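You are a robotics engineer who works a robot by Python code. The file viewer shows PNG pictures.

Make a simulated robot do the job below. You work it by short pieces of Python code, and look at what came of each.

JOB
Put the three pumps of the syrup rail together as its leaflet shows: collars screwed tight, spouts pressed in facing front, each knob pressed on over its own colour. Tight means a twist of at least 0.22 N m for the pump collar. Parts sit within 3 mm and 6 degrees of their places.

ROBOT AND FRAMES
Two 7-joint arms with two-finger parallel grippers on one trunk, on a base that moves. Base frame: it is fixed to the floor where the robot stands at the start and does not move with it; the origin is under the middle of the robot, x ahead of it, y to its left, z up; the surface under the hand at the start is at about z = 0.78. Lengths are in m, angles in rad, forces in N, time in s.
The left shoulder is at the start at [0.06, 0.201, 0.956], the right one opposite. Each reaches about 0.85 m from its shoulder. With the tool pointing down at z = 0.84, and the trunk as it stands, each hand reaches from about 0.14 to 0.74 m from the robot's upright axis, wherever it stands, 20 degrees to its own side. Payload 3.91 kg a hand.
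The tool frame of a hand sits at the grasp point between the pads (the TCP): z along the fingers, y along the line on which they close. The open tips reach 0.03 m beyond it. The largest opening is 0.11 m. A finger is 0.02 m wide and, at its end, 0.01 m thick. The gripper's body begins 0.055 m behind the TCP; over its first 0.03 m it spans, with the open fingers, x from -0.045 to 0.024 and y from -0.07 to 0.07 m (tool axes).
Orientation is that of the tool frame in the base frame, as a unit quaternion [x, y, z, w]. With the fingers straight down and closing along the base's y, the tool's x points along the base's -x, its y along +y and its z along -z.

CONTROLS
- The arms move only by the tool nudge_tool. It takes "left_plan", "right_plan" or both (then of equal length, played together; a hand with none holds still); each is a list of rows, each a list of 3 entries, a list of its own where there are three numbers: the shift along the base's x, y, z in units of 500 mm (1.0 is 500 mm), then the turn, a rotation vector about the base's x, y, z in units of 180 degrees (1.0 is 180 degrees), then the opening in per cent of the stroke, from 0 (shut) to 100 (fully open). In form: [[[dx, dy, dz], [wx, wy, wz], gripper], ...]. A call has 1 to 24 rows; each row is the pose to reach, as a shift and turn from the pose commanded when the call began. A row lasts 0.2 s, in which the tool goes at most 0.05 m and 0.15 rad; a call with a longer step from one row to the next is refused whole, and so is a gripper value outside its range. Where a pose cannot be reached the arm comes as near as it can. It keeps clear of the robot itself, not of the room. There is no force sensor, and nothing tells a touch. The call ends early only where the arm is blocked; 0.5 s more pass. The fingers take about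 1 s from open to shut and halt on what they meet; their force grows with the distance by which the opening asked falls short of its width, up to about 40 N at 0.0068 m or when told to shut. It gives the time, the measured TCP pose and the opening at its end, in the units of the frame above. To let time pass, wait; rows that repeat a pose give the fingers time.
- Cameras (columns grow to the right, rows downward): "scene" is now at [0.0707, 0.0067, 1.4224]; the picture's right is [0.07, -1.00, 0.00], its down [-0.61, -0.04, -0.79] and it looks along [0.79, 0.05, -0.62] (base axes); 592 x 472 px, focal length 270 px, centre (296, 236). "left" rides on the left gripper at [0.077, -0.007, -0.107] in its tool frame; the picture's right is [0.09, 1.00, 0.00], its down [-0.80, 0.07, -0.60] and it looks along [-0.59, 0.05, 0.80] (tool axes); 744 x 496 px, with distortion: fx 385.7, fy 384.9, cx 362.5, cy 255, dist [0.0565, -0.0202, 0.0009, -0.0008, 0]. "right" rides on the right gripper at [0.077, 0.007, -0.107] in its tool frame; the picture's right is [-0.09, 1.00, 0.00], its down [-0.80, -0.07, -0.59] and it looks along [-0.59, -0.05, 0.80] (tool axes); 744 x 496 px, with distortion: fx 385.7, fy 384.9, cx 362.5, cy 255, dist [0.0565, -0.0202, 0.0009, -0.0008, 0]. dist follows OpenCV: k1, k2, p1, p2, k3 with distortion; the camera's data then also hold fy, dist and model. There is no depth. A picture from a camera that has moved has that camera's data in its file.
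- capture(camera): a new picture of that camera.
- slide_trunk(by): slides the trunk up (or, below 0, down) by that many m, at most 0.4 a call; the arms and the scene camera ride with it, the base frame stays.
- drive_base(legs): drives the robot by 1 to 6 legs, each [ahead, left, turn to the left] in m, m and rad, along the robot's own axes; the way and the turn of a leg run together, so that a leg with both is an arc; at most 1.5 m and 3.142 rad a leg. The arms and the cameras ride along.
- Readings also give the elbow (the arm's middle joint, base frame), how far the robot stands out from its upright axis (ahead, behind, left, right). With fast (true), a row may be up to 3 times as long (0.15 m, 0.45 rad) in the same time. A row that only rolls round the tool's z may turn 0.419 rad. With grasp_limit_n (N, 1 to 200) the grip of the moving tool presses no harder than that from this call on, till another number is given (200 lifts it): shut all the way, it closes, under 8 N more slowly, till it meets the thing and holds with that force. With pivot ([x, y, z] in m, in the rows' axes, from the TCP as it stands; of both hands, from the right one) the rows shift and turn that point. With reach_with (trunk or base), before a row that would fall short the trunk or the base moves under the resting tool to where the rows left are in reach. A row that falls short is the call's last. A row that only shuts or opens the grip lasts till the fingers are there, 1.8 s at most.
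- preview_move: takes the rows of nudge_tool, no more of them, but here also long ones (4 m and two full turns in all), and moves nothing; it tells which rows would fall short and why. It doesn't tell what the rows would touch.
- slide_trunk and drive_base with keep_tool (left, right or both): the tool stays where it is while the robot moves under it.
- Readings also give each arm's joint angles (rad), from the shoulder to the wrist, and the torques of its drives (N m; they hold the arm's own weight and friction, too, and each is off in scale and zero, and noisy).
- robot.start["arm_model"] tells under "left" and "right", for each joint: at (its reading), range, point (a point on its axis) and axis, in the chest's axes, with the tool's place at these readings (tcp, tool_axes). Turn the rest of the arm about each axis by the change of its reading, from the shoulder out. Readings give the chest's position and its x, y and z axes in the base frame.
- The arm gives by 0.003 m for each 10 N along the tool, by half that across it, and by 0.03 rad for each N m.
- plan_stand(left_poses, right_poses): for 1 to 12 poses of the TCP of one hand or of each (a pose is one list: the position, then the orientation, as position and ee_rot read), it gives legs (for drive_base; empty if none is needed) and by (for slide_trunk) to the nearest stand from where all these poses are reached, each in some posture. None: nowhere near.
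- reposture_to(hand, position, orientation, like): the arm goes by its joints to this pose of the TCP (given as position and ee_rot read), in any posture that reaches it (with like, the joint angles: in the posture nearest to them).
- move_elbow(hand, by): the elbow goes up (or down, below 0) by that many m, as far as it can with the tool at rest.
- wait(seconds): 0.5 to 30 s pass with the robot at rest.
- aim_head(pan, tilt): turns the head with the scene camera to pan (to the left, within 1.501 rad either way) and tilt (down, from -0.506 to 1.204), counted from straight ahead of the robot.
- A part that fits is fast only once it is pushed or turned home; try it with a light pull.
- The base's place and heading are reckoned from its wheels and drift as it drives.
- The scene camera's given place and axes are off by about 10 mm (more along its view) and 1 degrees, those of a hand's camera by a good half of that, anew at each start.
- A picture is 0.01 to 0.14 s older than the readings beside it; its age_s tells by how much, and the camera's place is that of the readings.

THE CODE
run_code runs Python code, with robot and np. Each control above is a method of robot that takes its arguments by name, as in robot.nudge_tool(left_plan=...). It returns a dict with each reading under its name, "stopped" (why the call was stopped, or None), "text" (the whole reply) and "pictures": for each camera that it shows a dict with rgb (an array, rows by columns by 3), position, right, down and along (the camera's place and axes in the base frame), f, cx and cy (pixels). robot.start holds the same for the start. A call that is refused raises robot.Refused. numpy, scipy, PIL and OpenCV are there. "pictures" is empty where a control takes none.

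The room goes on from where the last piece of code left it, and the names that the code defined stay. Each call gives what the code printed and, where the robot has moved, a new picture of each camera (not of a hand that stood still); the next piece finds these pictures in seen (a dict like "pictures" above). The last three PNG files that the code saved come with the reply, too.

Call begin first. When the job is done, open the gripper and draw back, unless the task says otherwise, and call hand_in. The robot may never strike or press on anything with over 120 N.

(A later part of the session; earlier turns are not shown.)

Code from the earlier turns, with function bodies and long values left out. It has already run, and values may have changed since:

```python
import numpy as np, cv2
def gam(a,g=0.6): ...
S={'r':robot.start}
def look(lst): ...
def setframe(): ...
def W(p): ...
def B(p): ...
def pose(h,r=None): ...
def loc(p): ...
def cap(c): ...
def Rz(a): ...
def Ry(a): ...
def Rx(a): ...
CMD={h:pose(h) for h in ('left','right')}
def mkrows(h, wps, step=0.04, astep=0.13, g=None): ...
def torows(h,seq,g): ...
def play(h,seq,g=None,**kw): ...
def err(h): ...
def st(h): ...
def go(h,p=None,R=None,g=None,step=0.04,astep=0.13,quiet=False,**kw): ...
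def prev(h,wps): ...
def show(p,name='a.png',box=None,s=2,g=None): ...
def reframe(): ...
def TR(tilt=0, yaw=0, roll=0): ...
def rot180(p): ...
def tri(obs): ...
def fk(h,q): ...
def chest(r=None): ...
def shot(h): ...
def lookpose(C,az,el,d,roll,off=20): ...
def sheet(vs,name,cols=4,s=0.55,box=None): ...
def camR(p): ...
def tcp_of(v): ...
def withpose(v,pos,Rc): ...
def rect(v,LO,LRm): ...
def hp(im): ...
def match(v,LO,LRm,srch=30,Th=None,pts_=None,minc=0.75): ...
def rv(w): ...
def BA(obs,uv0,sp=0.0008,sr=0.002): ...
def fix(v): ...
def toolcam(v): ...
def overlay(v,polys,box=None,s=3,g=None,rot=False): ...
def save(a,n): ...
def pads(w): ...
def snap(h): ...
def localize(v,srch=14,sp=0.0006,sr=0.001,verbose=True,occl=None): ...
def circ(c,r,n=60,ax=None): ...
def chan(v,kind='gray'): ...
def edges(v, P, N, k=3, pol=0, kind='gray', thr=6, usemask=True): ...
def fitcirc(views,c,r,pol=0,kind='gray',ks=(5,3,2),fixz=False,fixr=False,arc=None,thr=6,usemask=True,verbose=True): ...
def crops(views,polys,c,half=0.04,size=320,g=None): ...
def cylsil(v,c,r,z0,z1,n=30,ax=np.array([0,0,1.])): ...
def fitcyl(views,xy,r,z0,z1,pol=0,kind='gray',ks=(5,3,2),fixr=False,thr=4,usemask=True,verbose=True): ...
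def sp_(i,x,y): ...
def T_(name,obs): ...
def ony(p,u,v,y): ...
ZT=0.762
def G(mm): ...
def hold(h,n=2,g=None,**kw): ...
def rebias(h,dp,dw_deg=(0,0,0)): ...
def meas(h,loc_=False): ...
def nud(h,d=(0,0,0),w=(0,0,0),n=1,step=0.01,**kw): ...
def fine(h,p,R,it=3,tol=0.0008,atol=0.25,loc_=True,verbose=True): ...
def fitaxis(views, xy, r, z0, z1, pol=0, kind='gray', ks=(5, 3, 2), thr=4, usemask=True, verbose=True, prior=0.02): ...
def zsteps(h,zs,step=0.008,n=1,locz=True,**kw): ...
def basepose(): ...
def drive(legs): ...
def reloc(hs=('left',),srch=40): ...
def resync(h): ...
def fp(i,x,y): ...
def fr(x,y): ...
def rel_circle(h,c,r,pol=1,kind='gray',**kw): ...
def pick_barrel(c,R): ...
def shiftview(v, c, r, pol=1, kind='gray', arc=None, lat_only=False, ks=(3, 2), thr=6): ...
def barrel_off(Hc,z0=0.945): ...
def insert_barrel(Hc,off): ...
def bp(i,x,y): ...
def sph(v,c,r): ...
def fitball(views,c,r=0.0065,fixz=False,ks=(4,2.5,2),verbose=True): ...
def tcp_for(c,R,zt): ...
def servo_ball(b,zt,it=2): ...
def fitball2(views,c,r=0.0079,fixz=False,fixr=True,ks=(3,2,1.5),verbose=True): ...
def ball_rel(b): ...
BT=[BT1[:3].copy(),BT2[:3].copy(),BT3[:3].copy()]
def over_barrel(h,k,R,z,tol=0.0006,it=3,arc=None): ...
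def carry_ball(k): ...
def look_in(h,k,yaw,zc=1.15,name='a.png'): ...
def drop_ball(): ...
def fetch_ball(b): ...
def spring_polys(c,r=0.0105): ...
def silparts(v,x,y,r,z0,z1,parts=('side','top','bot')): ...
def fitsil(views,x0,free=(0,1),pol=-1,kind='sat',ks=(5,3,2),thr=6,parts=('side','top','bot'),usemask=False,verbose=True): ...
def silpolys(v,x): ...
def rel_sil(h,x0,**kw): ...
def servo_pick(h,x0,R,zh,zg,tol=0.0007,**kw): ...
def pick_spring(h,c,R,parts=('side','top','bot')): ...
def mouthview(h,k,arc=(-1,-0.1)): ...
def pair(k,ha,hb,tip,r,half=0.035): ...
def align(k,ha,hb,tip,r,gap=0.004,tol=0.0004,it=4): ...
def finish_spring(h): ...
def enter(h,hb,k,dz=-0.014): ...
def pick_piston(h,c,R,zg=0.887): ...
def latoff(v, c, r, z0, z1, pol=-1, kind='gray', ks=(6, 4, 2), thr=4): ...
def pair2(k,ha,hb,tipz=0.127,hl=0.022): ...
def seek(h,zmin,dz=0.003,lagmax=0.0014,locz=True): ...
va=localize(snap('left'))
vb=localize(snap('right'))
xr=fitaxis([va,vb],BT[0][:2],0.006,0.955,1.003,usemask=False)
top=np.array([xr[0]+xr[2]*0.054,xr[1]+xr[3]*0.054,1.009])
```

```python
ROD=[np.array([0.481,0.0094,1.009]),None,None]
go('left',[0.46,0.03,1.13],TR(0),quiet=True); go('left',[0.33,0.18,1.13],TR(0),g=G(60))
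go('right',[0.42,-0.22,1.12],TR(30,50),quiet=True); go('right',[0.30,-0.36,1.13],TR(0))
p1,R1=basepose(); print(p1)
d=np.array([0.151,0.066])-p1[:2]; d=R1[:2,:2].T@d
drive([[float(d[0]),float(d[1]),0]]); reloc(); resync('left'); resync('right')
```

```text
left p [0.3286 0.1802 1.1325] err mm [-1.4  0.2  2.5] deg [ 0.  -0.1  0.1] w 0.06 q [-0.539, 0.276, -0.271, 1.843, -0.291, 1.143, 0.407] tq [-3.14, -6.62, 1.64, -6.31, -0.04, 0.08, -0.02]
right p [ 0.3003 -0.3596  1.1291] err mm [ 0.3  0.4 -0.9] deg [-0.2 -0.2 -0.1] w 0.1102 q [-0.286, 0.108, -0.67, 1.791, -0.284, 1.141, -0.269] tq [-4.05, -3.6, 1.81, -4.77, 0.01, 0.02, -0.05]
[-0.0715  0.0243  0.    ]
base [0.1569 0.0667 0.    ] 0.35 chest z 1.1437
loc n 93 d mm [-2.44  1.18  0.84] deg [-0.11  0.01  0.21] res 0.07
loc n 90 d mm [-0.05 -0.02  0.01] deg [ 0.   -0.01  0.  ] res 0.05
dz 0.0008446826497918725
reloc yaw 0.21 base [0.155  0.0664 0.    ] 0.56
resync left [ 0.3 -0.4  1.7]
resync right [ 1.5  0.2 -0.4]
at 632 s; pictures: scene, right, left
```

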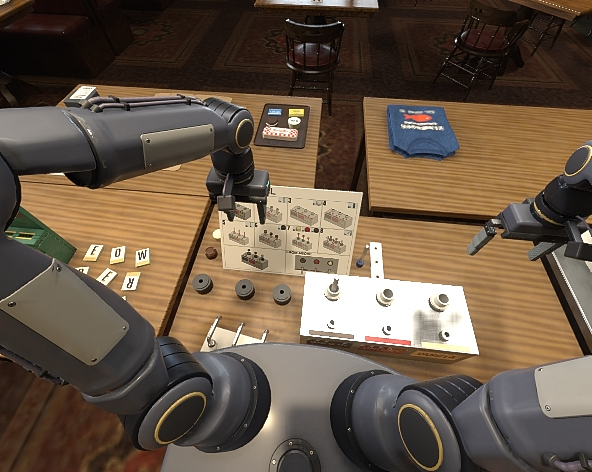

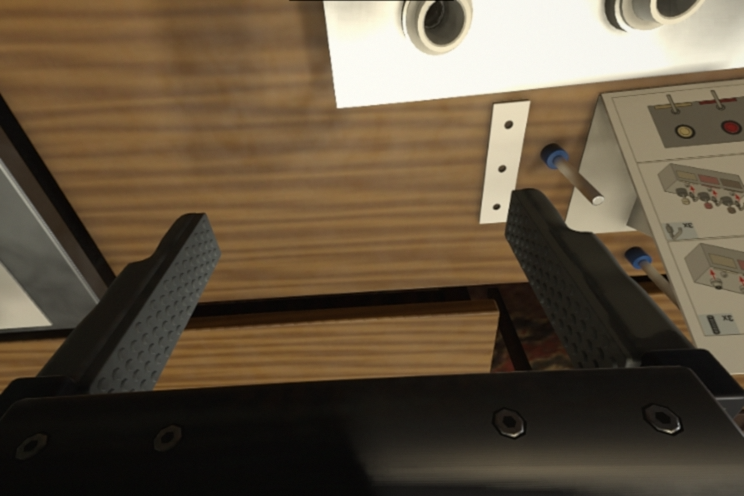

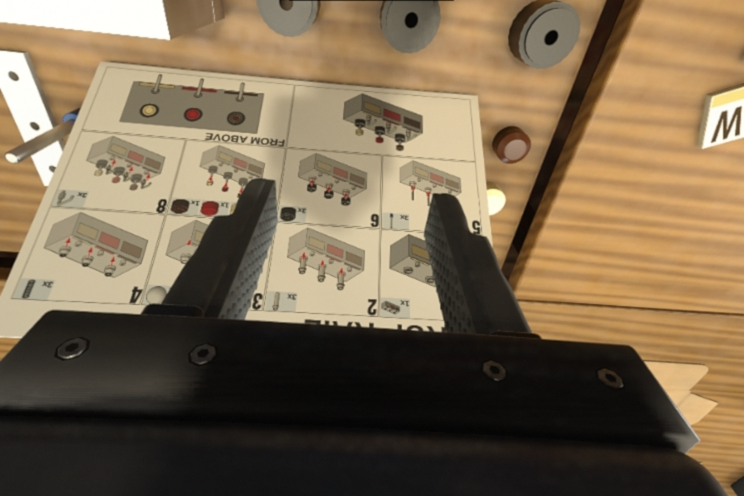

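```python
def boxpts(lo,hi,n=9):
    g=[np.linspace(a,b,n) for a,b in zip(lo,hi)]; return np.stack(np.meshgrid(*g),-1).reshape(-1,3)
def gpts(h='left',w=0.03):
    sy=-1 if h=='left' else 1
    a=np.linspace(0,2*np.pi,24); cyl=np.concatenate([np.stack([0.045*np.cos(a),0.045*np.sin(a),0*a+z],1) for z in np.linspace(-0.085,-0.22,10)])
    return {'fing':boxpts([-0.011,-w/2-0.016,-0.055],[0.011,w/2+0.016,0.03]),'body':boxpts([-0.045,-0.066,-0.09],[0.03,0.066,-0.055],15),'wrist':cyl,'cam':boxpts([0.03,sy*0.007-0.025,-0.15],[0.102,sy*0.007+0.025,-0.092])}
def dleaf(P):
    A=np.array([0.585,0.763]); B=np.array([0.742,1.026]); u=(B-A); L=np.linalg.norm(u); u/=L
    q=P[:,[0,2]]-A; t=np.clip(q@u,0,L); d2=np.linalg.norm(q-t[:,None]*u,axis=1); dy=np.maximum(0,np.maximum(-0.052-P[:,1],P[:,1]-0.368))
    return np.hypot(d2,dy)
def clear(h,p,R,w=0.03): return {k:round(float(dleaf(np.asarray(p)+P@R.T).min()*1000)) for k,P in gpts(h,w).items()}
for roll in range(-180,181,15):
    print(roll,clear('left',[0.6575,-0.094,0.892],TR(0,0,roll)))
print(TR(0,0,-105)[:,0])
```

```text
-180 {'fing': 11, 'body': 6, 'wrist': 23, 'cam': 10}
-165 {'fing': 10, 'body': 15, 'wrist': 23, 'cam': 0}
-150 {'fing': 10, 'body': 21, 'wrist': 23, 'cam': 0}
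-135 {'fing': 12, 'body': 24, 'wrist': 23, 'cam': 0}
-120 {'fing': 18, 'body': 24, 'wrist': 22, 'cam': 1}
-105 {'fing': 26, 'body': 20, 'wrist': 22, 'cam': 13}
-90 {'fing': 31, 'body': 12, 'wrist': 22, 'cam': 36}
-75 {'fing': 23, 'body': 1, 'wrist': 22, 'cam': 44}
-60 {'fing': 17, 'body': 0, 'wrist': 22, 'cam': 51}
-45 {'fing': 12, 'body': 0, 'wrist': 22, 'cam': 59}
-30 {'fing': 10, 'body': 0, 'wrist': 22, 'cam': 67}
-15 {'fing': 9, 'body': 0, 'wrist': 22, 'cam': 74}
0 {'fing': 11, 'body': 0, 'wrist': 22, 'cam': 80}
15 {'fing': 10, 'body': 3, 'wrist': 22, 'cam': 86}
30 {'fing': 10, 'body': 7, 'wrist': 22, 'cam': 91}
45 {'fing': 12, 'body': 11, 'wrist': 22, 'cam': 94}
60 {'fing': 18, 'body': 10, 'wrist': 22, 'cam': 92}
75 {'fing': 26, 'body': 6, 'wrist': 22, 'cam': 85}
90 {'fing': 31, 'body': 0, 'wrist': 23, 'cam': 76}
105 {'fing': 23, 'body': 0, 'wrist': 23, 'cam': 65}
120 {'fing': 17, 'body': 0, 'wrist': 23, 'cam': 54}
135 {'fing': 12, 'body': 0, 'wrist': 23, 'cam': 43}
150 {'fing': 10, 'body': 0, 'wrist': 23, 'cam': 33}
165 {'fing': 9, 'body': 0, 'wrist': 23, 'cam': 24}
180 {'fing': 11, 'body': 6, 'wrist': 23, 'cam': 10}
[0.2588 0.9659 0.    ]
at 632 s; pictures: none, as the robot has not moved
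```

```python
RB=TR(0,0,-100)
go('right',[0.62,-0.33,1.10],TR(30,60),quiet=True); go('right',[0.66,-0.29,1.03],TR(52,85))
go('left',[0.62,0.05,1.13],TR(0,0,-60),quiet=True,g=G(30)); go('left',[0.6575,-0.094,1.10],RB,quiet=True); go('left',[0.6575,-0.094,0.97],RB,step=0.025); hold('left',1)
d,v,x=rel_sil('left',[0.6575,-0.094,0.012,ZT,0.782],ks=(7,4,2),parts=('side','top'))
vb=localize(snap('right'))
sheet(crops([v],silpolys(v,x),[0.6575,-0.094,0.82],0.06,750,0.7)+[np.ascontiguousarray(i[::-1,::-1]) for i in crops([vb],[circ([x[0],x[1],0.8825],0.006)],[0.6575,-0.094,0.93],0.15,750,0.7)],'b.png',cols=2,s=1)
```

```text
right p [ 0.6596 -0.2904  1.0291] err mm [-0.4 -0.4 -0.9] deg [ 0.4 -0.1 -0.3] w 0.1102 q [0.485, 0.763, -0.22, 1.232, 0.639, 1.499, -2.316] tq [-6.2, -14.58, 1.39, -3.65, 0.49, 0.66, -0.05]
left p [ 0.6563 -0.0958  0.9686] err mm [-1.2 -1.8 -1.4] deg [-0.2  0.1  0.1] w 0.0298 q [-0.606, 1.271, 0.154, 0.991, -0.457, 1.15, -0.84] tq [-5.34, -17.52, 2.35, -6.14, -0.08, -0.14, -0.04]
  rel mm [-0.   1.1] tcp z 0.9686 xy [ 0.6576 -0.0952]
few 3
at 641 s; pictures: scene, right, left, b.png
```

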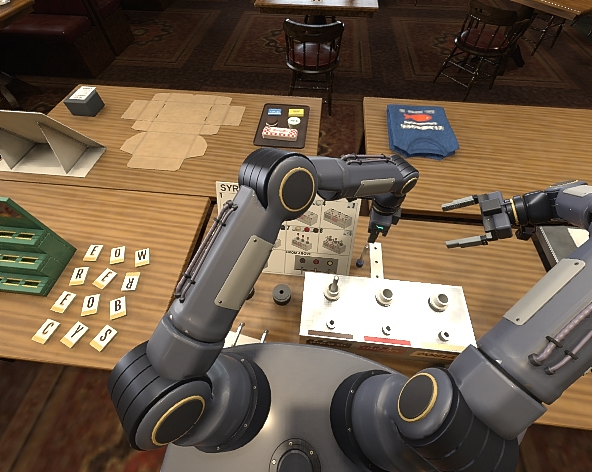

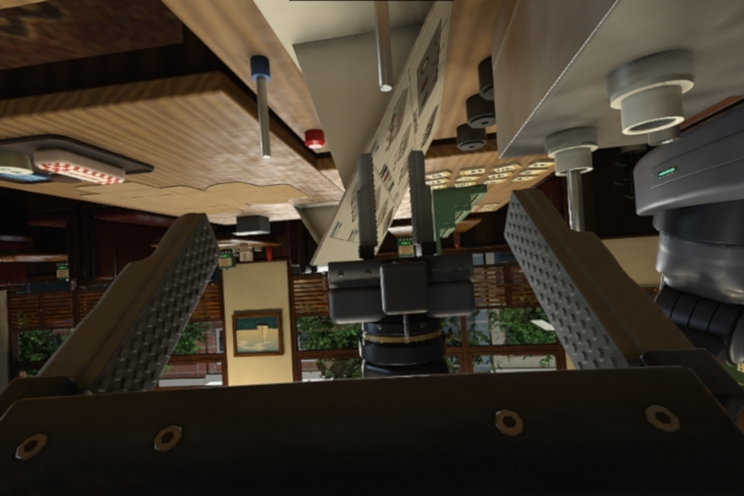

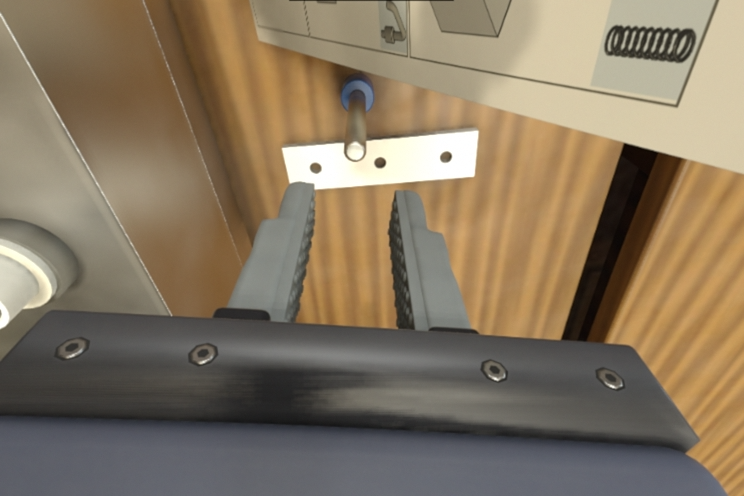

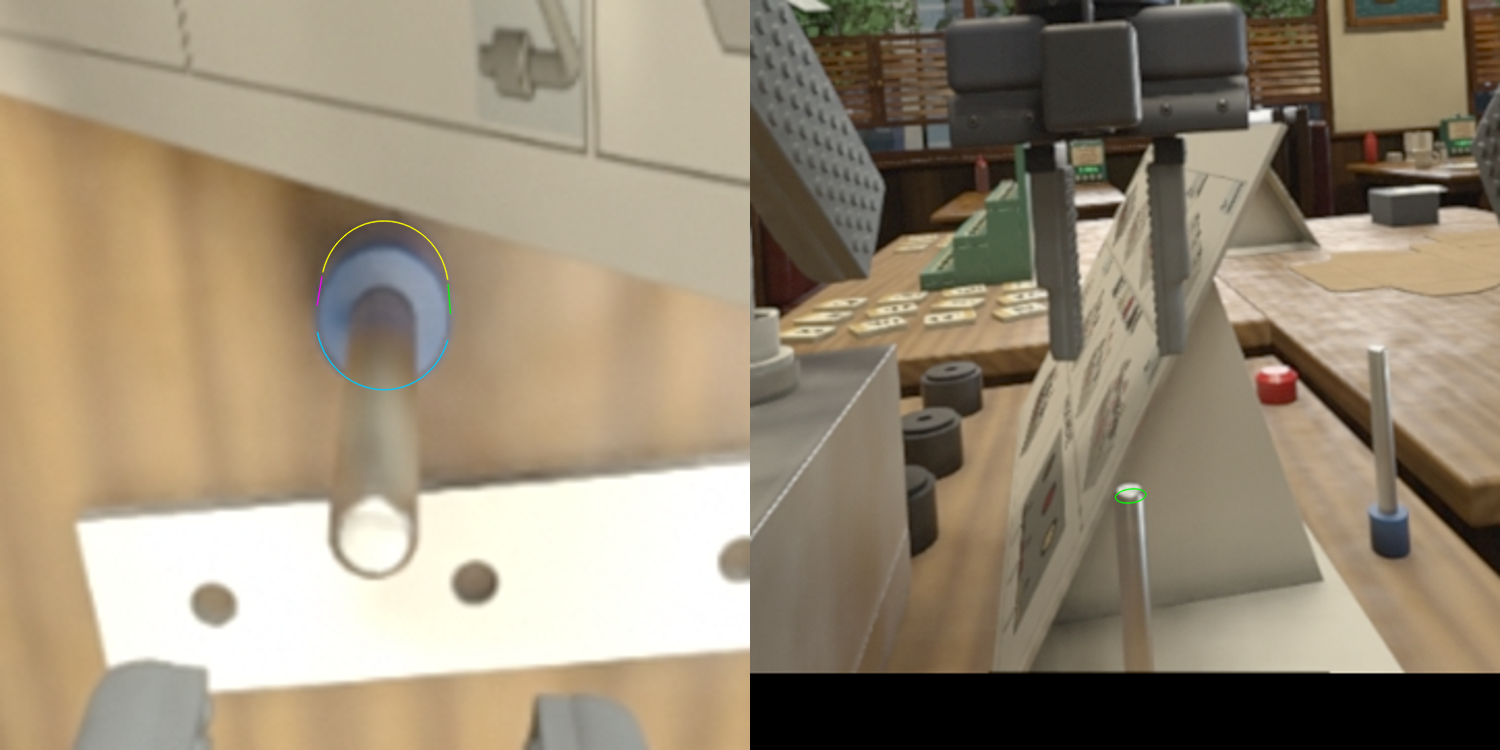

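```python
nud('left',[d[0],d[1],-0.04],step=0.015,n=2)
d,v,x=rel_sil('left',x,ks=(7,4,2),parts=('side','top'))
nud('left',[0.8*d[0],0.8*d[1],0.892-v['tp'][2]],step=0.01,n=2)
d,v,x=rel_sil('left',x,ks=(4,3,2),parts=('side','top'))
vb=snap('right'); st('left')
sheet(crops([v],silpolys(v,x)+[circ([x[0],x[1],0.8825],0.006)],[0.6575,-0.094,0.85],0.05,750,0.7)+[np.ascontiguousarray(i[::-1,::-1]) for i in crops([vb],[circ([x[0],x[1],0.8825],0.006)],[0.6575,-0.094,0.95],0.12,750,0.7)],'b.png',cols=2,s=1)
```

```text
rel mm [-0.2 -0.7] tcp z 0.9308 xy [ 0.6572 -0.096 ]
  rel mm [0.7 0.3] tcp z 0.8914 xy [ 0.6581 -0.095 ]
left p [ 0.6565 -0.0953  0.8915] err mm [-0.8 -1.8  0.3] deg [-0.2  0.1  0.1] w 0.0298 q [-0.578, 1.4, 0.126, 0.99, -0.482, 1.018, -0.829] tq [-5.82, -18.8, 2.05, -5.21, -0.07, -0.15, 0.02]
at 643 s; pictures: scene, left, b.png
```

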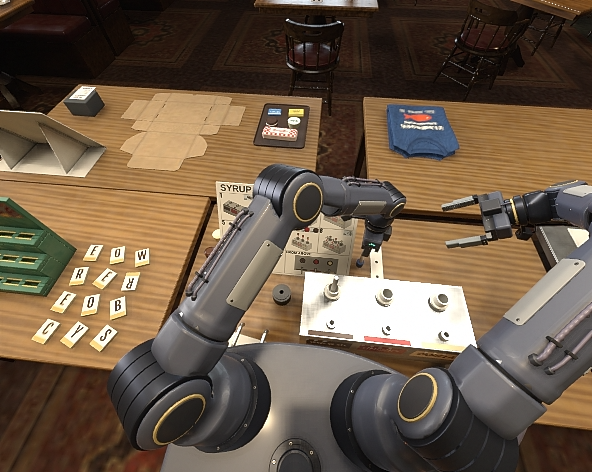

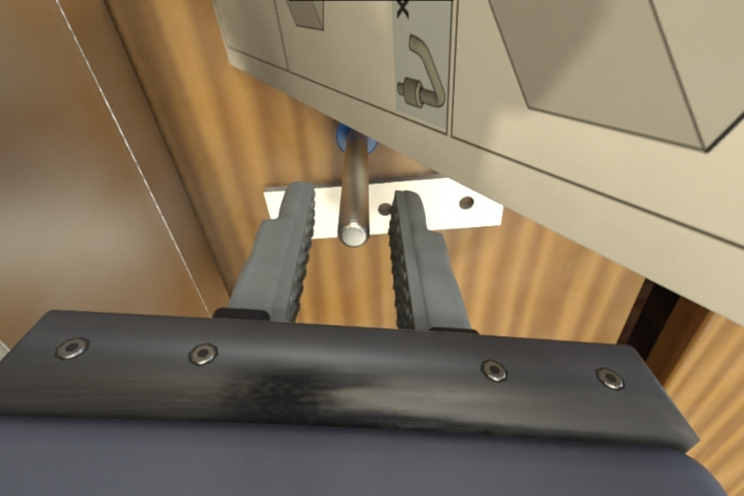

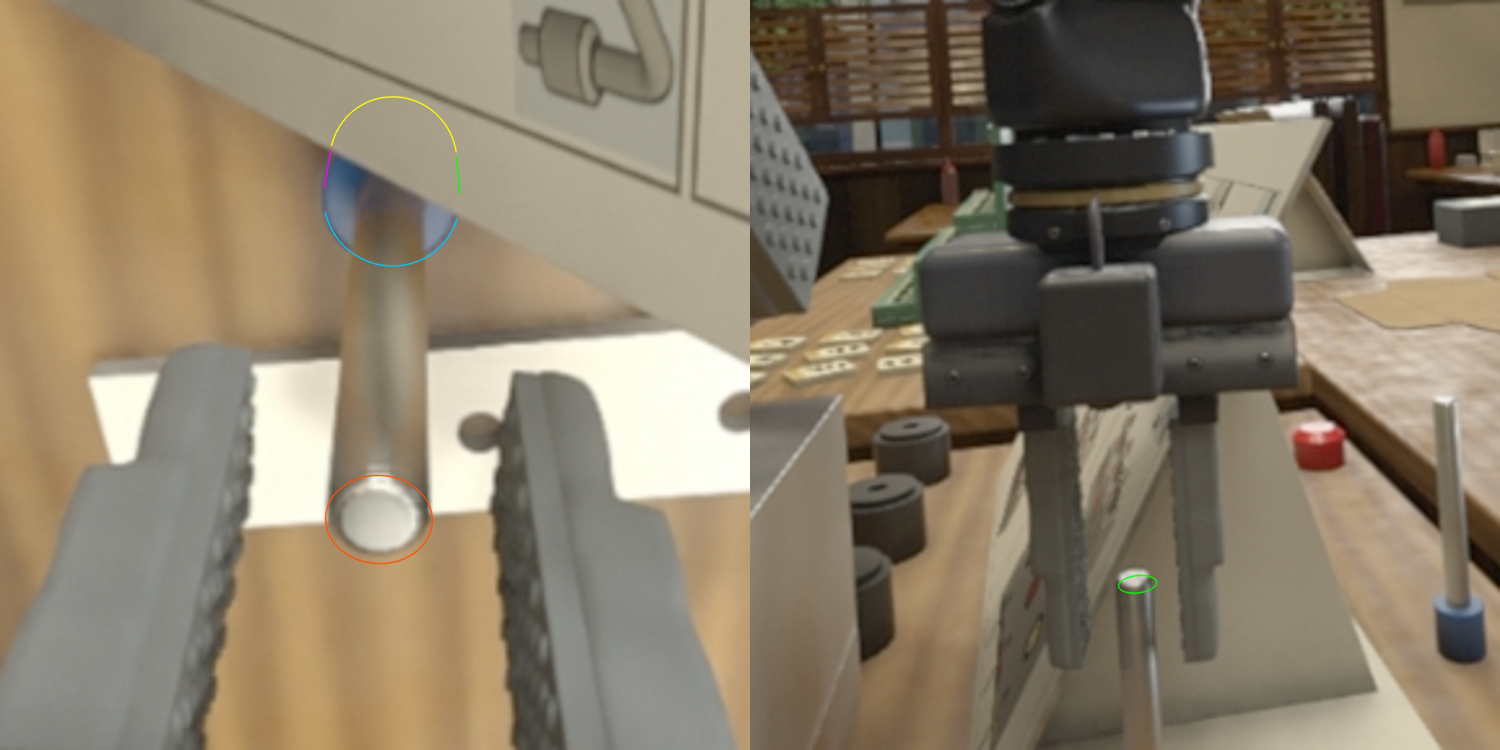

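```python
nud('left',[0.0004,0.0002,0],n=1)
hold('left',1,g=G(18)); hold('left',3,g=0,grasp_limit_n=20); st('left'); va=snap('left'); zgB=va['tp'][2]
nud('left',[0,0,0.03],step=0.008); st('left'); vb=snap('left')
sheet([gam(va['rgb'],0.8),gam(vb['rgb'],0.8)],'a.png',cols=2,s=3.2,box=(250,70,470,330))
go('left',[CMD['left'][0][0],CMD['left'][0][1],1.115],None,step=0.025)
go('right',[0.58,-0.34,1.10],TR(47,80),quiet=True); go('right',[0.44,-0.29,1.06],TR(47,72),quiet=True); go('right',[0.44,-0.29,1.045],TR(47,72))
```

```text
left p [ 0.6562 -0.0951  0.8904] err mm [-1.5 -1.8 -0.8] deg [ 0.2 -0.1  0.1] w 0.0109 q [-0.583, 1.401, 0.122, 0.99, -0.483, 1.019, -0.824] tq [-5.76, -18.25, 2.58, -5.81, 0.0, 0.02, -0.04]
left p [ 0.6571 -0.0946  0.9221] err mm [-0.6 -1.3  0.9] deg [ 0.2 -0.1  0.1] w 0.0109 q [-0.593, 1.347, 0.133, 1.0, -0.475, 1.065, -0.827] tq [-6.46, -18.21, 2.55, -6.27, 0.05, 0.02, -0.05]
left p [ 0.6571 -0.0957  1.1149] err mm [-0.6 -2.4 -0.1] deg [0.2 0.  0.1] w 0.0109 q [-0.677, 1.117, 0.18, 0.815, -0.414, 1.48, -0.885] tq [-5.46, -17.0, 2.1, -7.06, -0.11, -0.09, 0.03]
right p [ 0.4392 -0.2912  1.045 ] err mm [-0.8 -1.2  0. ] deg [ 0.2  0.  -0. ] w 0.1102 q [0.642, 0.222, -0.4, 2.019, 0.541, 1.244, -2.599] tq [-2.34, -8.07, 0.72, -2.21, 0.3, 0.77, -0.04]
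at 653 s; pictures: scene, right, left, a.png
```

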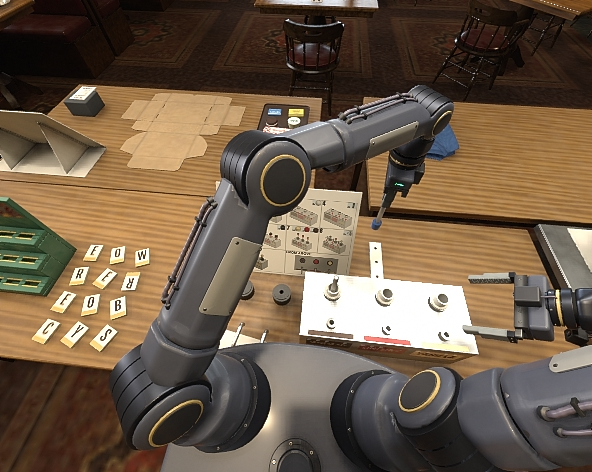

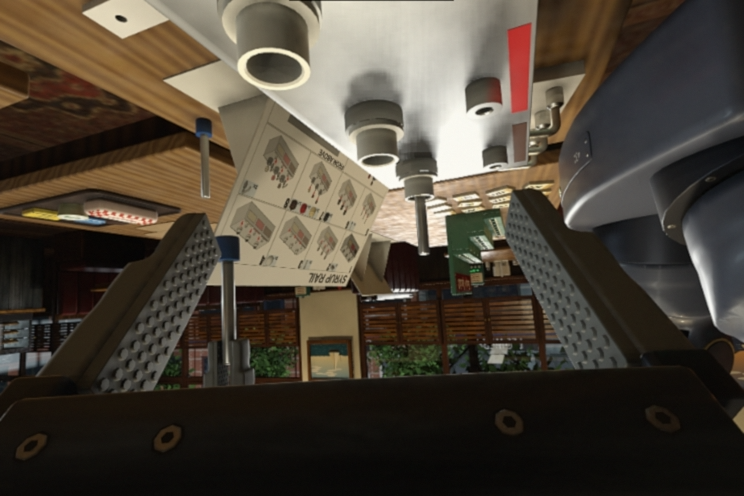

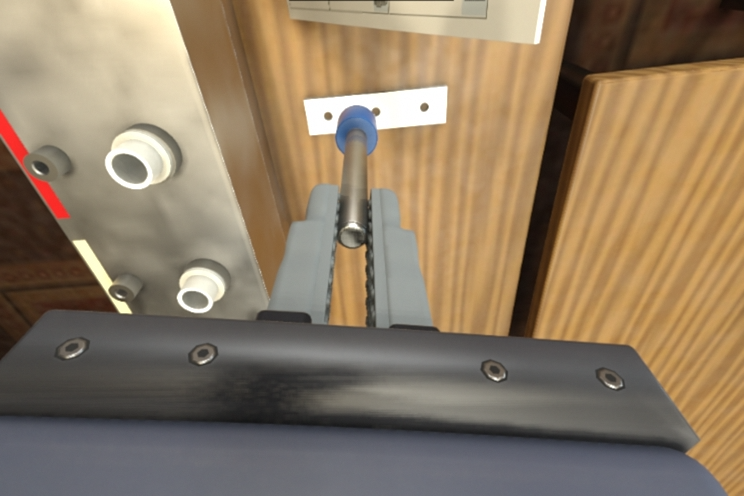

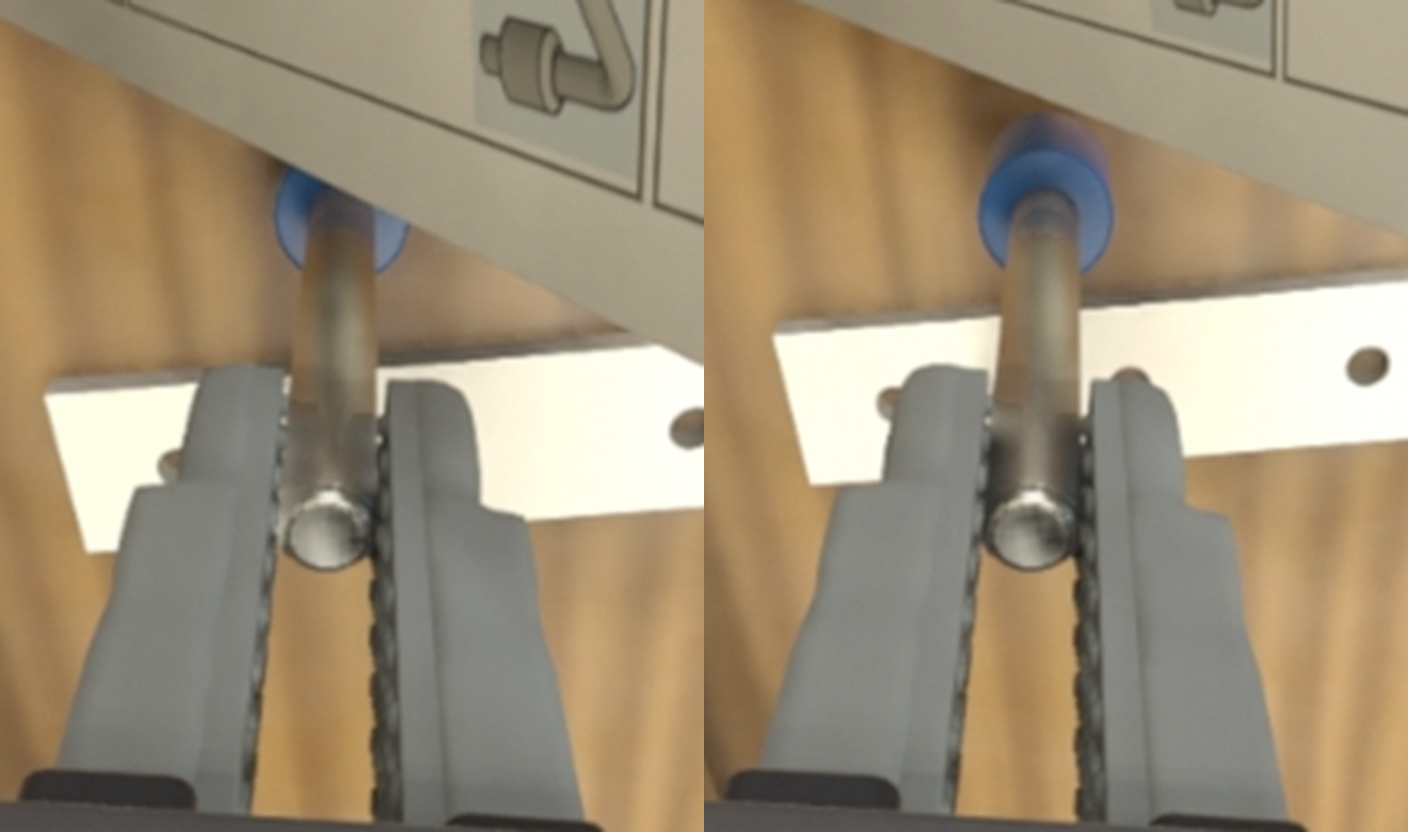

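```python
go('left',[BT[1][0],BT[1][1],1.115],TR(0,0,-18),step=0.025)
go('left',[BT[1][0],BT[1][1],1.088],None,step=0.01); hold('left',1)
off,gap=pair2(1,'left','right',tipz=0.1305)
```

```text
left p [ 0.4815 -0.1295  1.1154] err mm [-1.6 -3.7  0.4] deg [ 0.1 -0.2 -0.1] w 0.0109 q [-1.07, 0.871, -0.079, 1.351, -0.136, 1.222, 0.754] tq [-2.89, -13.29, 1.27, -7.11, -0.03, 0.02, -0.06]
left p [ 0.4814 -0.127   1.0884] err mm [-1.7 -1.3  0.4] deg [ 0.  -0.1 -0.4] w 0.0109 q [-1.059, 0.901, -0.079, 1.391, -0.141, 1.15, 0.752] tq [-2.94, -14.56, 0.9, -6.37, -0.07, -0.09, -0.05]
left n 47 mouth [ 0.4831 -0.1248] d [0.1 0.9] tcp [ 0.4836 -0.1264  1.0882]
lat own -0.89 side 0.39 (dia 23.5) [30, 30] off mm [-0.65 -0.74] gap 10.6
at 657 s; pictures: scene, left, a.png
```

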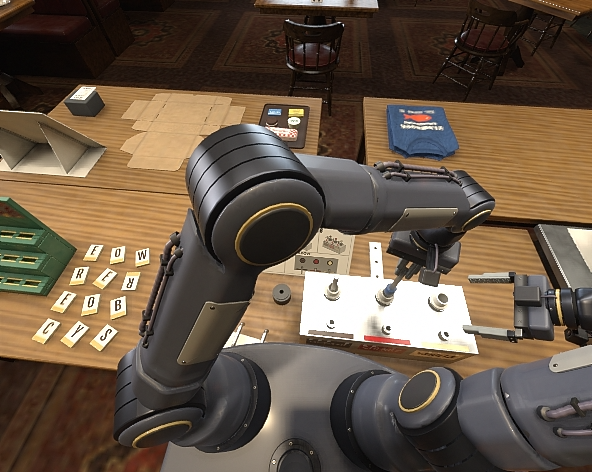

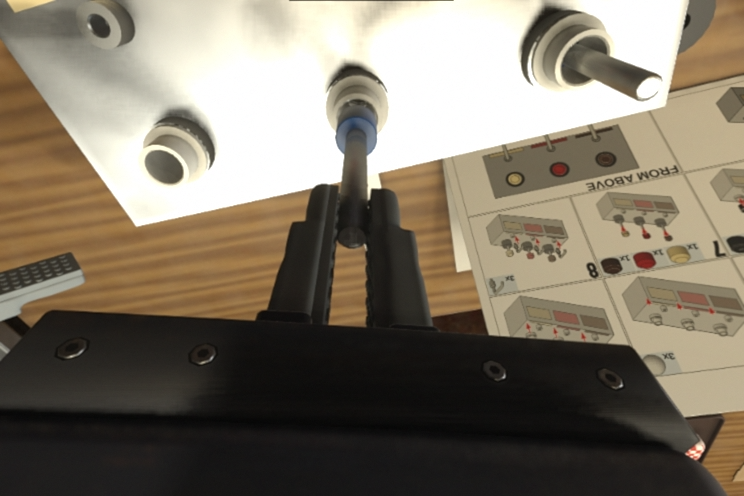

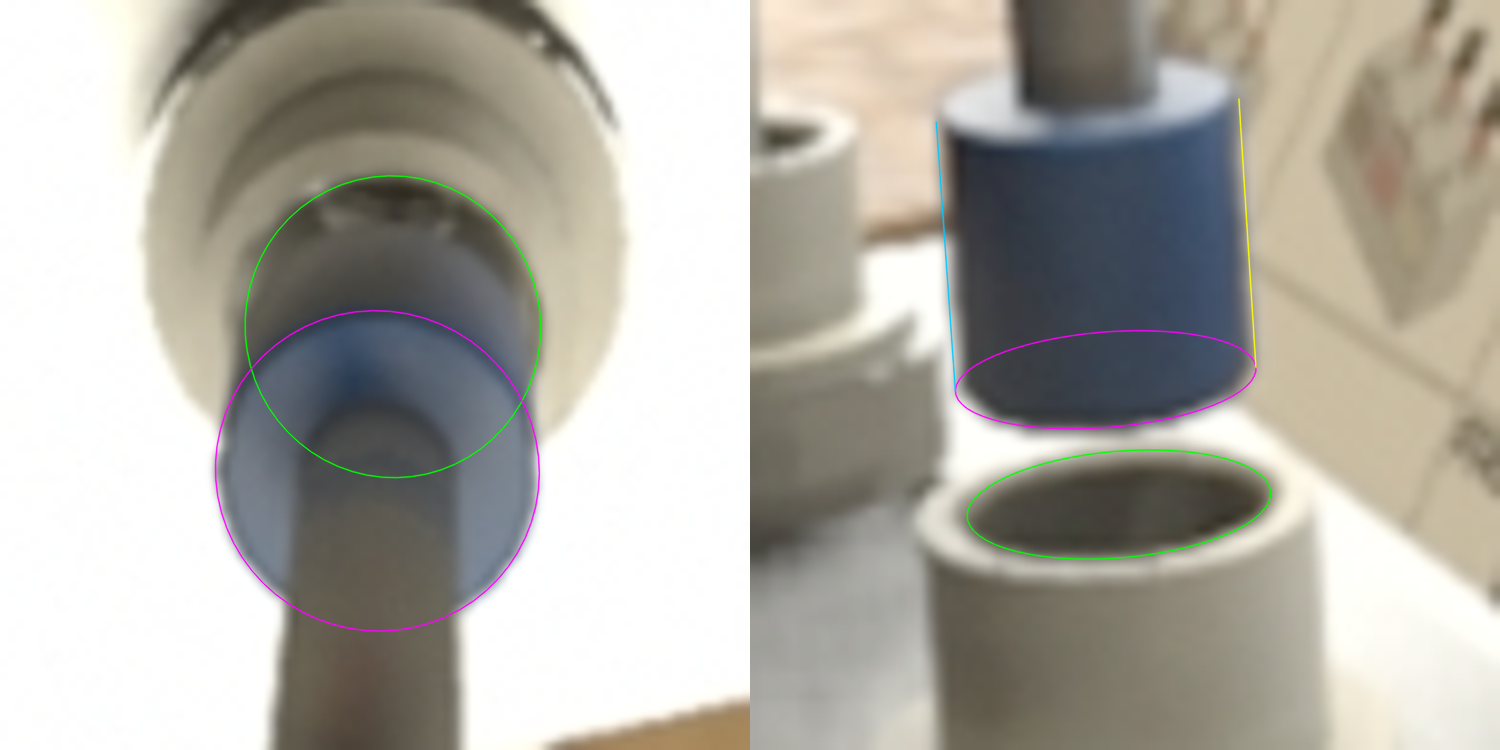

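```python
nud('left',[0.0004,0.0002,-0.0065],step=0.004,n=2)
off,gap=pair2(1,'left','right',tipz=0.1305)
```

```text
left n 47 mouth [ 0.4825 -0.1248] d [-0.5  1. ] tcp [ 0.4832 -0.126   1.0813]
lat own -0.45 side 0.55 (dia 23.3) [30, 30] off mm [-0.67 -0.29] gap 3.7
at 658 s; pictures: scene, left, a.png
```

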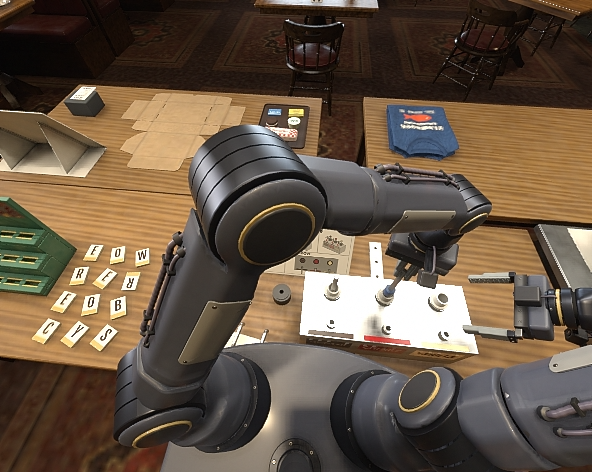

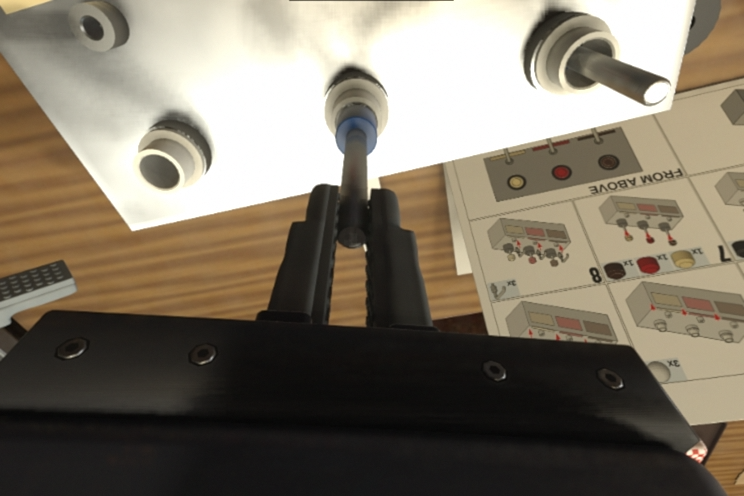

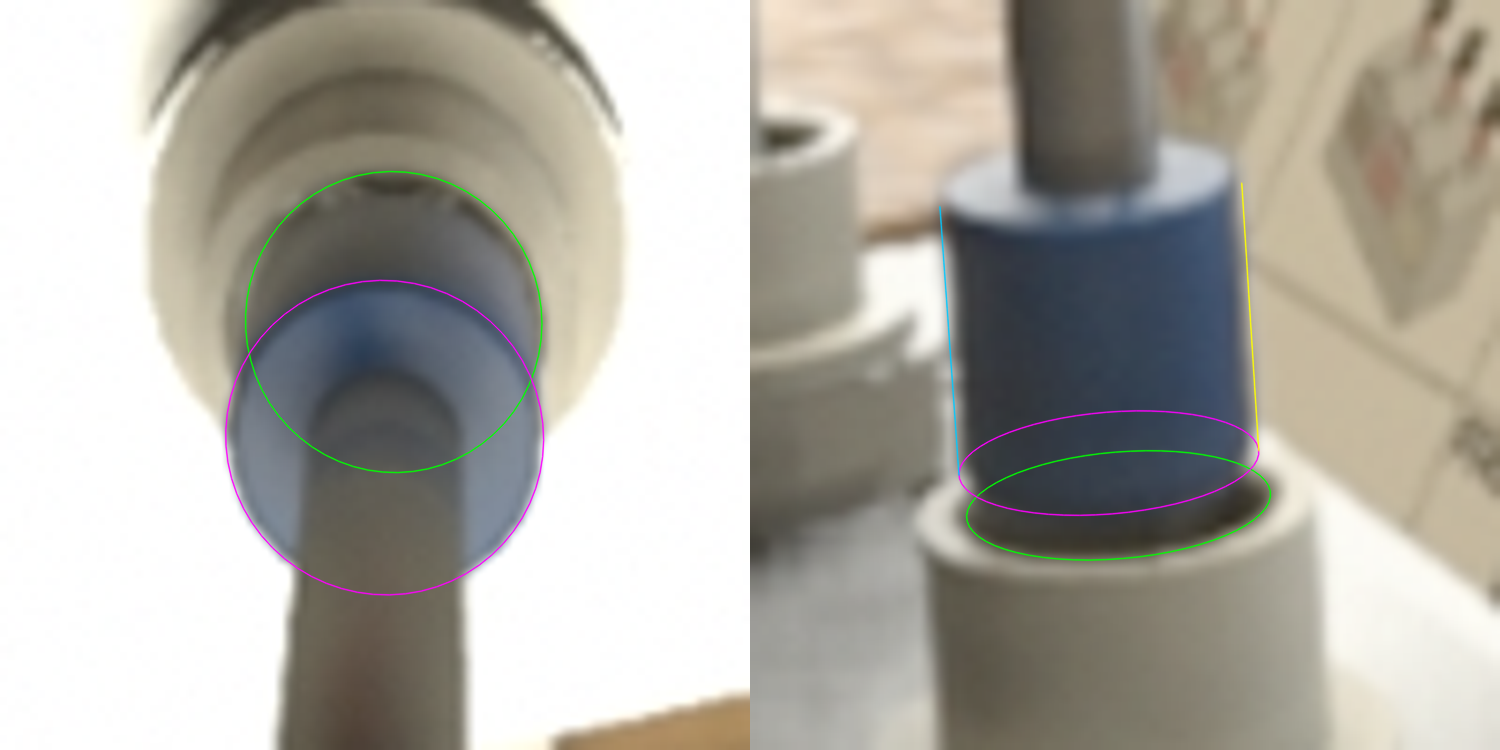

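```python
nud('left',[0.0005,-0.0001,0],n=1)
z0=CMD['left'][0][2]
ok,v=seek('left',z0-0.0151,dz=0.005,lagmax=0.002)
if not ok:
    ok,v=seek('left',1.024,dz=0.0105,lagmax=0.002)
    if not ok: ok,v=seek('left',1.012,dz=0.003)
print(ok)
va=snap('left'); vb=snap('right')
sheet(crops([va],[],BT[1]+[0,0,0.025],0.045,750,0.7)+[np.ascontiguousarray(i[::-1,::-1]) for i in crops([vb],[],BT[1]+[0,0,0.03],0.055,750,0.7)],'b.png',cols=2,s=1)
```

```text
cmd z 1.0765 meas [ 0.4834 -0.1265  1.076 ] lag -0.5 n 43 tq [-3.44, -13.92, 0.94, -6.79, 0.0, -0.09, 0.01] w 0.0109
cmd z 1.0715 meas [ 0.4833 -0.1258  1.0718] lag 0.3 n 43 tq [-3.16, -14.05, 0.84, -6.34, -0.04, -0.08, 0.01] w 0.0109
cmd z 1.0665 meas [ 0.4843 -0.1269  1.0666] lag 0.1 n 41 tq [-3.19, -14.21, 1.06, -6.77, -0.06, -0.1, -0.04] w 0.0109
cmd z 1.0560 meas [ 0.4836 -0.1257  1.0552] lag -0.8 n 40 tq [-3.73, -14.0, 0.82, -6.61, -0.02, 0.02, 0.02] w 0.0109
cmd z 1.0455 meas [ 0.4828 -0.1271  1.0465] lag 1.0 n 36 tq [-2.92, -14.57, 1.05, -6.16, -0.05, -0.11, -0.01] w 0.0109
cmd z 1.0350 meas [ 0.4834 -0.1264  1.0345] lag -0.5 n 25 tq [-3.56, -14.86, 1.25, -6.48, 0.01, -0.02, 0.02] w 0.0109
cmd z 1.0245 meas [ 0.4844 -0.126   1.0243] lag -0.2 n 24 tq [-3.77, -14.43, 0.9, -6.45, -0.03, -0.05, 0.02] w 0.0109
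cmd z 1.0215 meas [ 0.484  -0.1264  1.0216] lag 0.1 n 23 tq [-3.26, -14.47, 1.0, -6.22, -0.01, -0.08, 0.03] w 0.0109
cmd z 1.0185 meas [ 0.4841 -0.1268  1.0185] lag 0.0 n 22 tq [-3.32, -14.89, 0.81, -5.87, -0.04, -0.09, 0.02] w 0.0109
cmd z 1.0155 meas [ 0.4841 -0.1271  1.0172] lag 1.7 n 22 tq [-2.79, -13.21, 1.0, -5.24, -0.01, -0.09, -0.03] w 0.0109
True
at 667 s; pictures: scene, left, b.png
```

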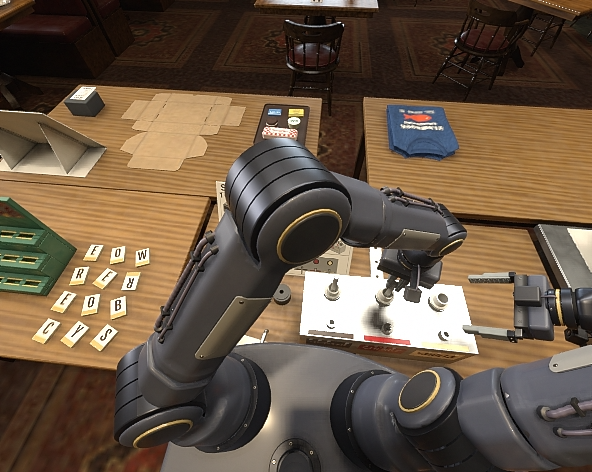

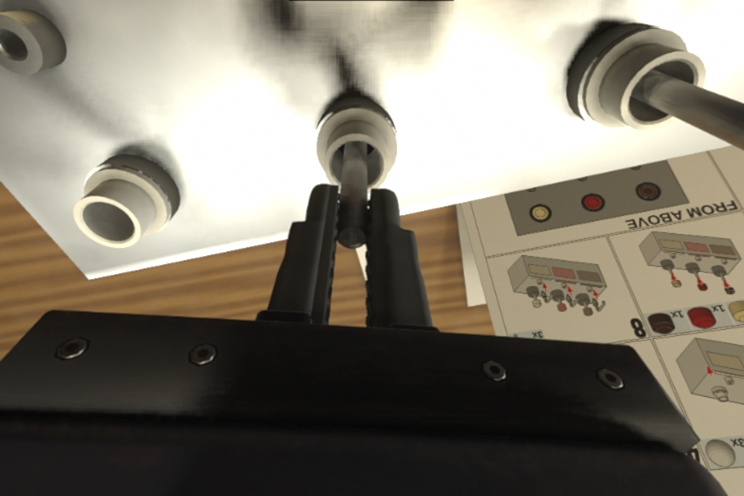

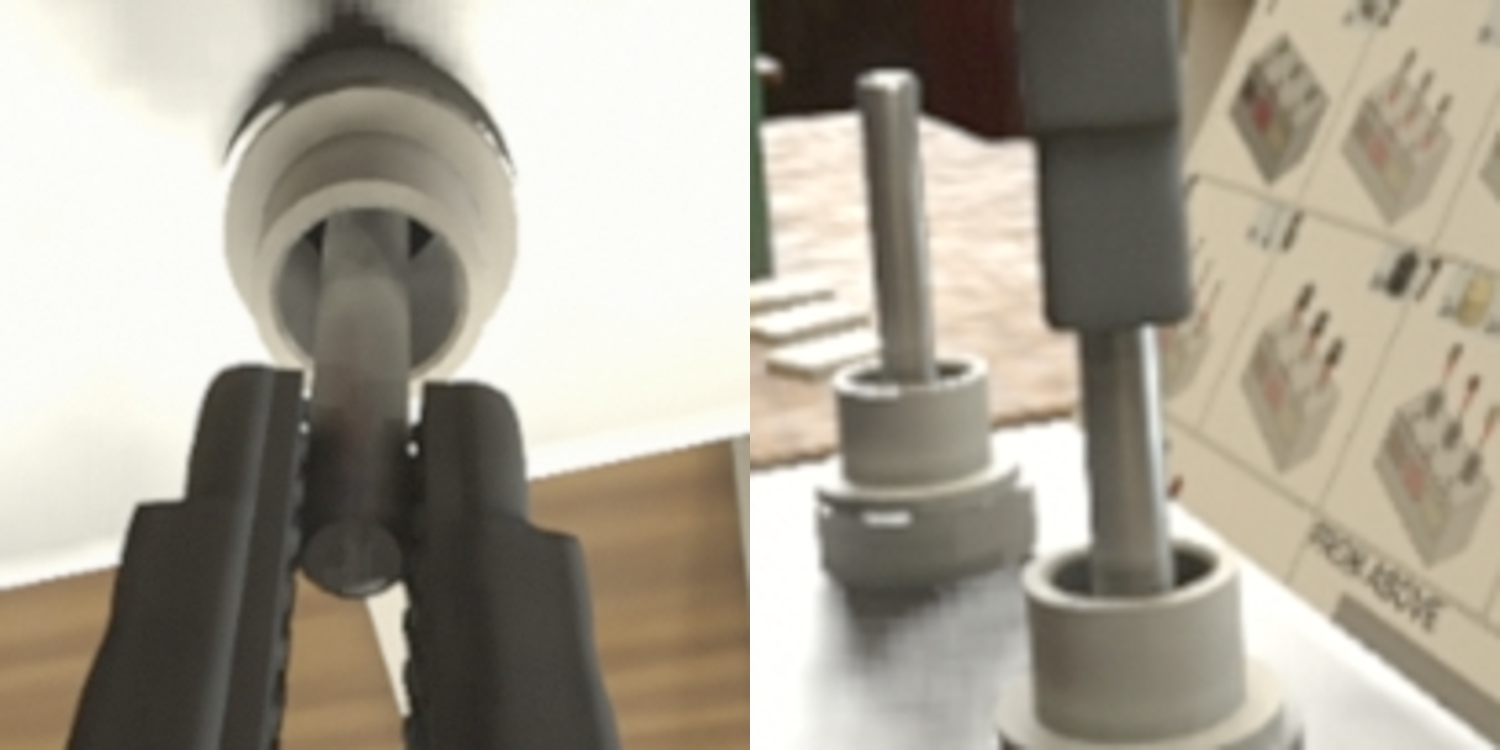

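```python
nud('left',[0,0,0.0012],n=1)
hold('left',3,g=G(36)); nud('left',[0,0,0.07],step=0.02,n=1); st('left')
va=localize(snap('left')); vb=localize(snap('right'))
xr=fitaxis([va,vb],BT[1][:2],0.006,0.955,1.003,usemask=False)
top=np.array([xr[0]+xr[2]*0.054,xr[1]+xr[3]*0.054,1.009]); ROD[1]=top
sheet(crops([va],[circ(top,0.006)],BT[1]+[0,0,0.035],0.045,750,0.7)+[np.ascontiguousarray(i[::-1,::-1]) for i in crops([vb],[circ(top,0.006)],BT[1]+[0,0,0.03],0.055,750,0.7)],'b.png',cols=2,s=1)
print([ (j['range']) for j in robot.start['arm_model']['left']['joints']] if 'joints' in robot.start['arm_model']['left'] else robot.start['arm_model']['left'])
go('left',[0.50,-0.10,1.13],None,quiet=True); go('left',[0.58,0.15,1.13],TR(0,0,-60))
r=prev('left',[([0.72,0.22,1.12],TR(0,0,-120)),([0.81,0.25,1.10],TR(0,0,-150)),([0.8235,0.15,1.06],TR(0,0,-175)),([0.8235,0.058,1.0],TR(0,0,-175)),([0.8235,0.058,0.892],TR(0,0,-175))])
for roll in (-190,-180,-175,-160): print(roll,clear('left',[0.8235,0.058,0.892],TR(0,0,roll)))
```

```text
left p [ 0.4838 -0.1285  1.0869] err mm [-0.2 -2.8  0.2] deg [ 0.  -0.1  0. ] w 0.036 q [-1.056, 0.902, -0.077, 1.391, -0.14, 1.147, 0.756] tq [-3.16, -13.35, 0.79, -6.61, -0.04, -0.12, -0.01]
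loc n 47 d mm [-0.19  1.1  -1.1 ] deg [-0.01  0.04  0.02] res 0.04
loc n 57 d mm [0.28 0.18 0.39] deg [-0.02  0.01 -0.06] res 0.09
axis xy [ 0.483  -0.1258] tilt deg [ 0.   -0.19] dia 11.56 [(36, 0.14), (29, 0.21), (40, 0.12), (16, 2.32)]
{'at': [-0.0946, 0.43546, -0.04084, 1.13237, -0.33231, 1.59279, 0.05288], 'range': [[-2.25147, 2.25147], [-1.46608, 2.05949], [-2.56563, 2.56563], [0.03491, 2.6529], [-2.86234, 2.86234], [-2.00713, 2.00713], [-3.00197, 3.00197]], 'point': [[0.0585, 0.1461, -0.1508], [0.0583, 0.2012, 0.0004], [0.1007, 0.2289, 0.0882], [0.1997, 0.2936, 0.2931], [0.2993, 0.2883, 0.2956], [0.5111, 0.2771, 0.3009], [0.5113, 0.2771, 0.2309]], 'axis': [[-0.0017, 0.3427, 0.9395], [0.0951, 0.9352, -0.341], [-0.4184, -0.2733, -0.8662], [0.0582, 0.9436, -0.3258], [-0.9983, 0.053, -0.0247], [0.053, 0.9986, 0.0003], [-0.0027, -0.0002, 1.0]], 'slides': [False, False, False, False, False, False, False], 'tcp': [0.5117, 0.2771, 0.0959], 'tool_axes': [[-1.0, 0.0001, -0.0027], [0.0001, 1.0, 0.0002], [0.0027, 0.0002, -1.0]]}
left p [0.579  0.1455 1.1317] err mm [-1.  -4.5  1.7] deg [-0.3 -0.  -0.1] w 0.036 q [-0.485, 0.436, -0.03, 1.702, -0.321, 1.178, -0.45] tq [-4.35, -9.08, 1.96, -6.8, -0.15, 0.04, 0.04]
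every row is in reach
-190 {'fing': 97, 'body': 45, 'wrist': 37, 'cam': 108}
-180 {'fing': 101, 'body': 54, 'wrist': 37, 'cam': 112}
-175 {'fing': 99, 'body': 49, 'wrist': 37, 'cam': 109}
-160 {'fing': 92, 'body': 37, 'wrist': 37, 'cam': 99}
at 673 s; pictures: scene, left, b.png
```

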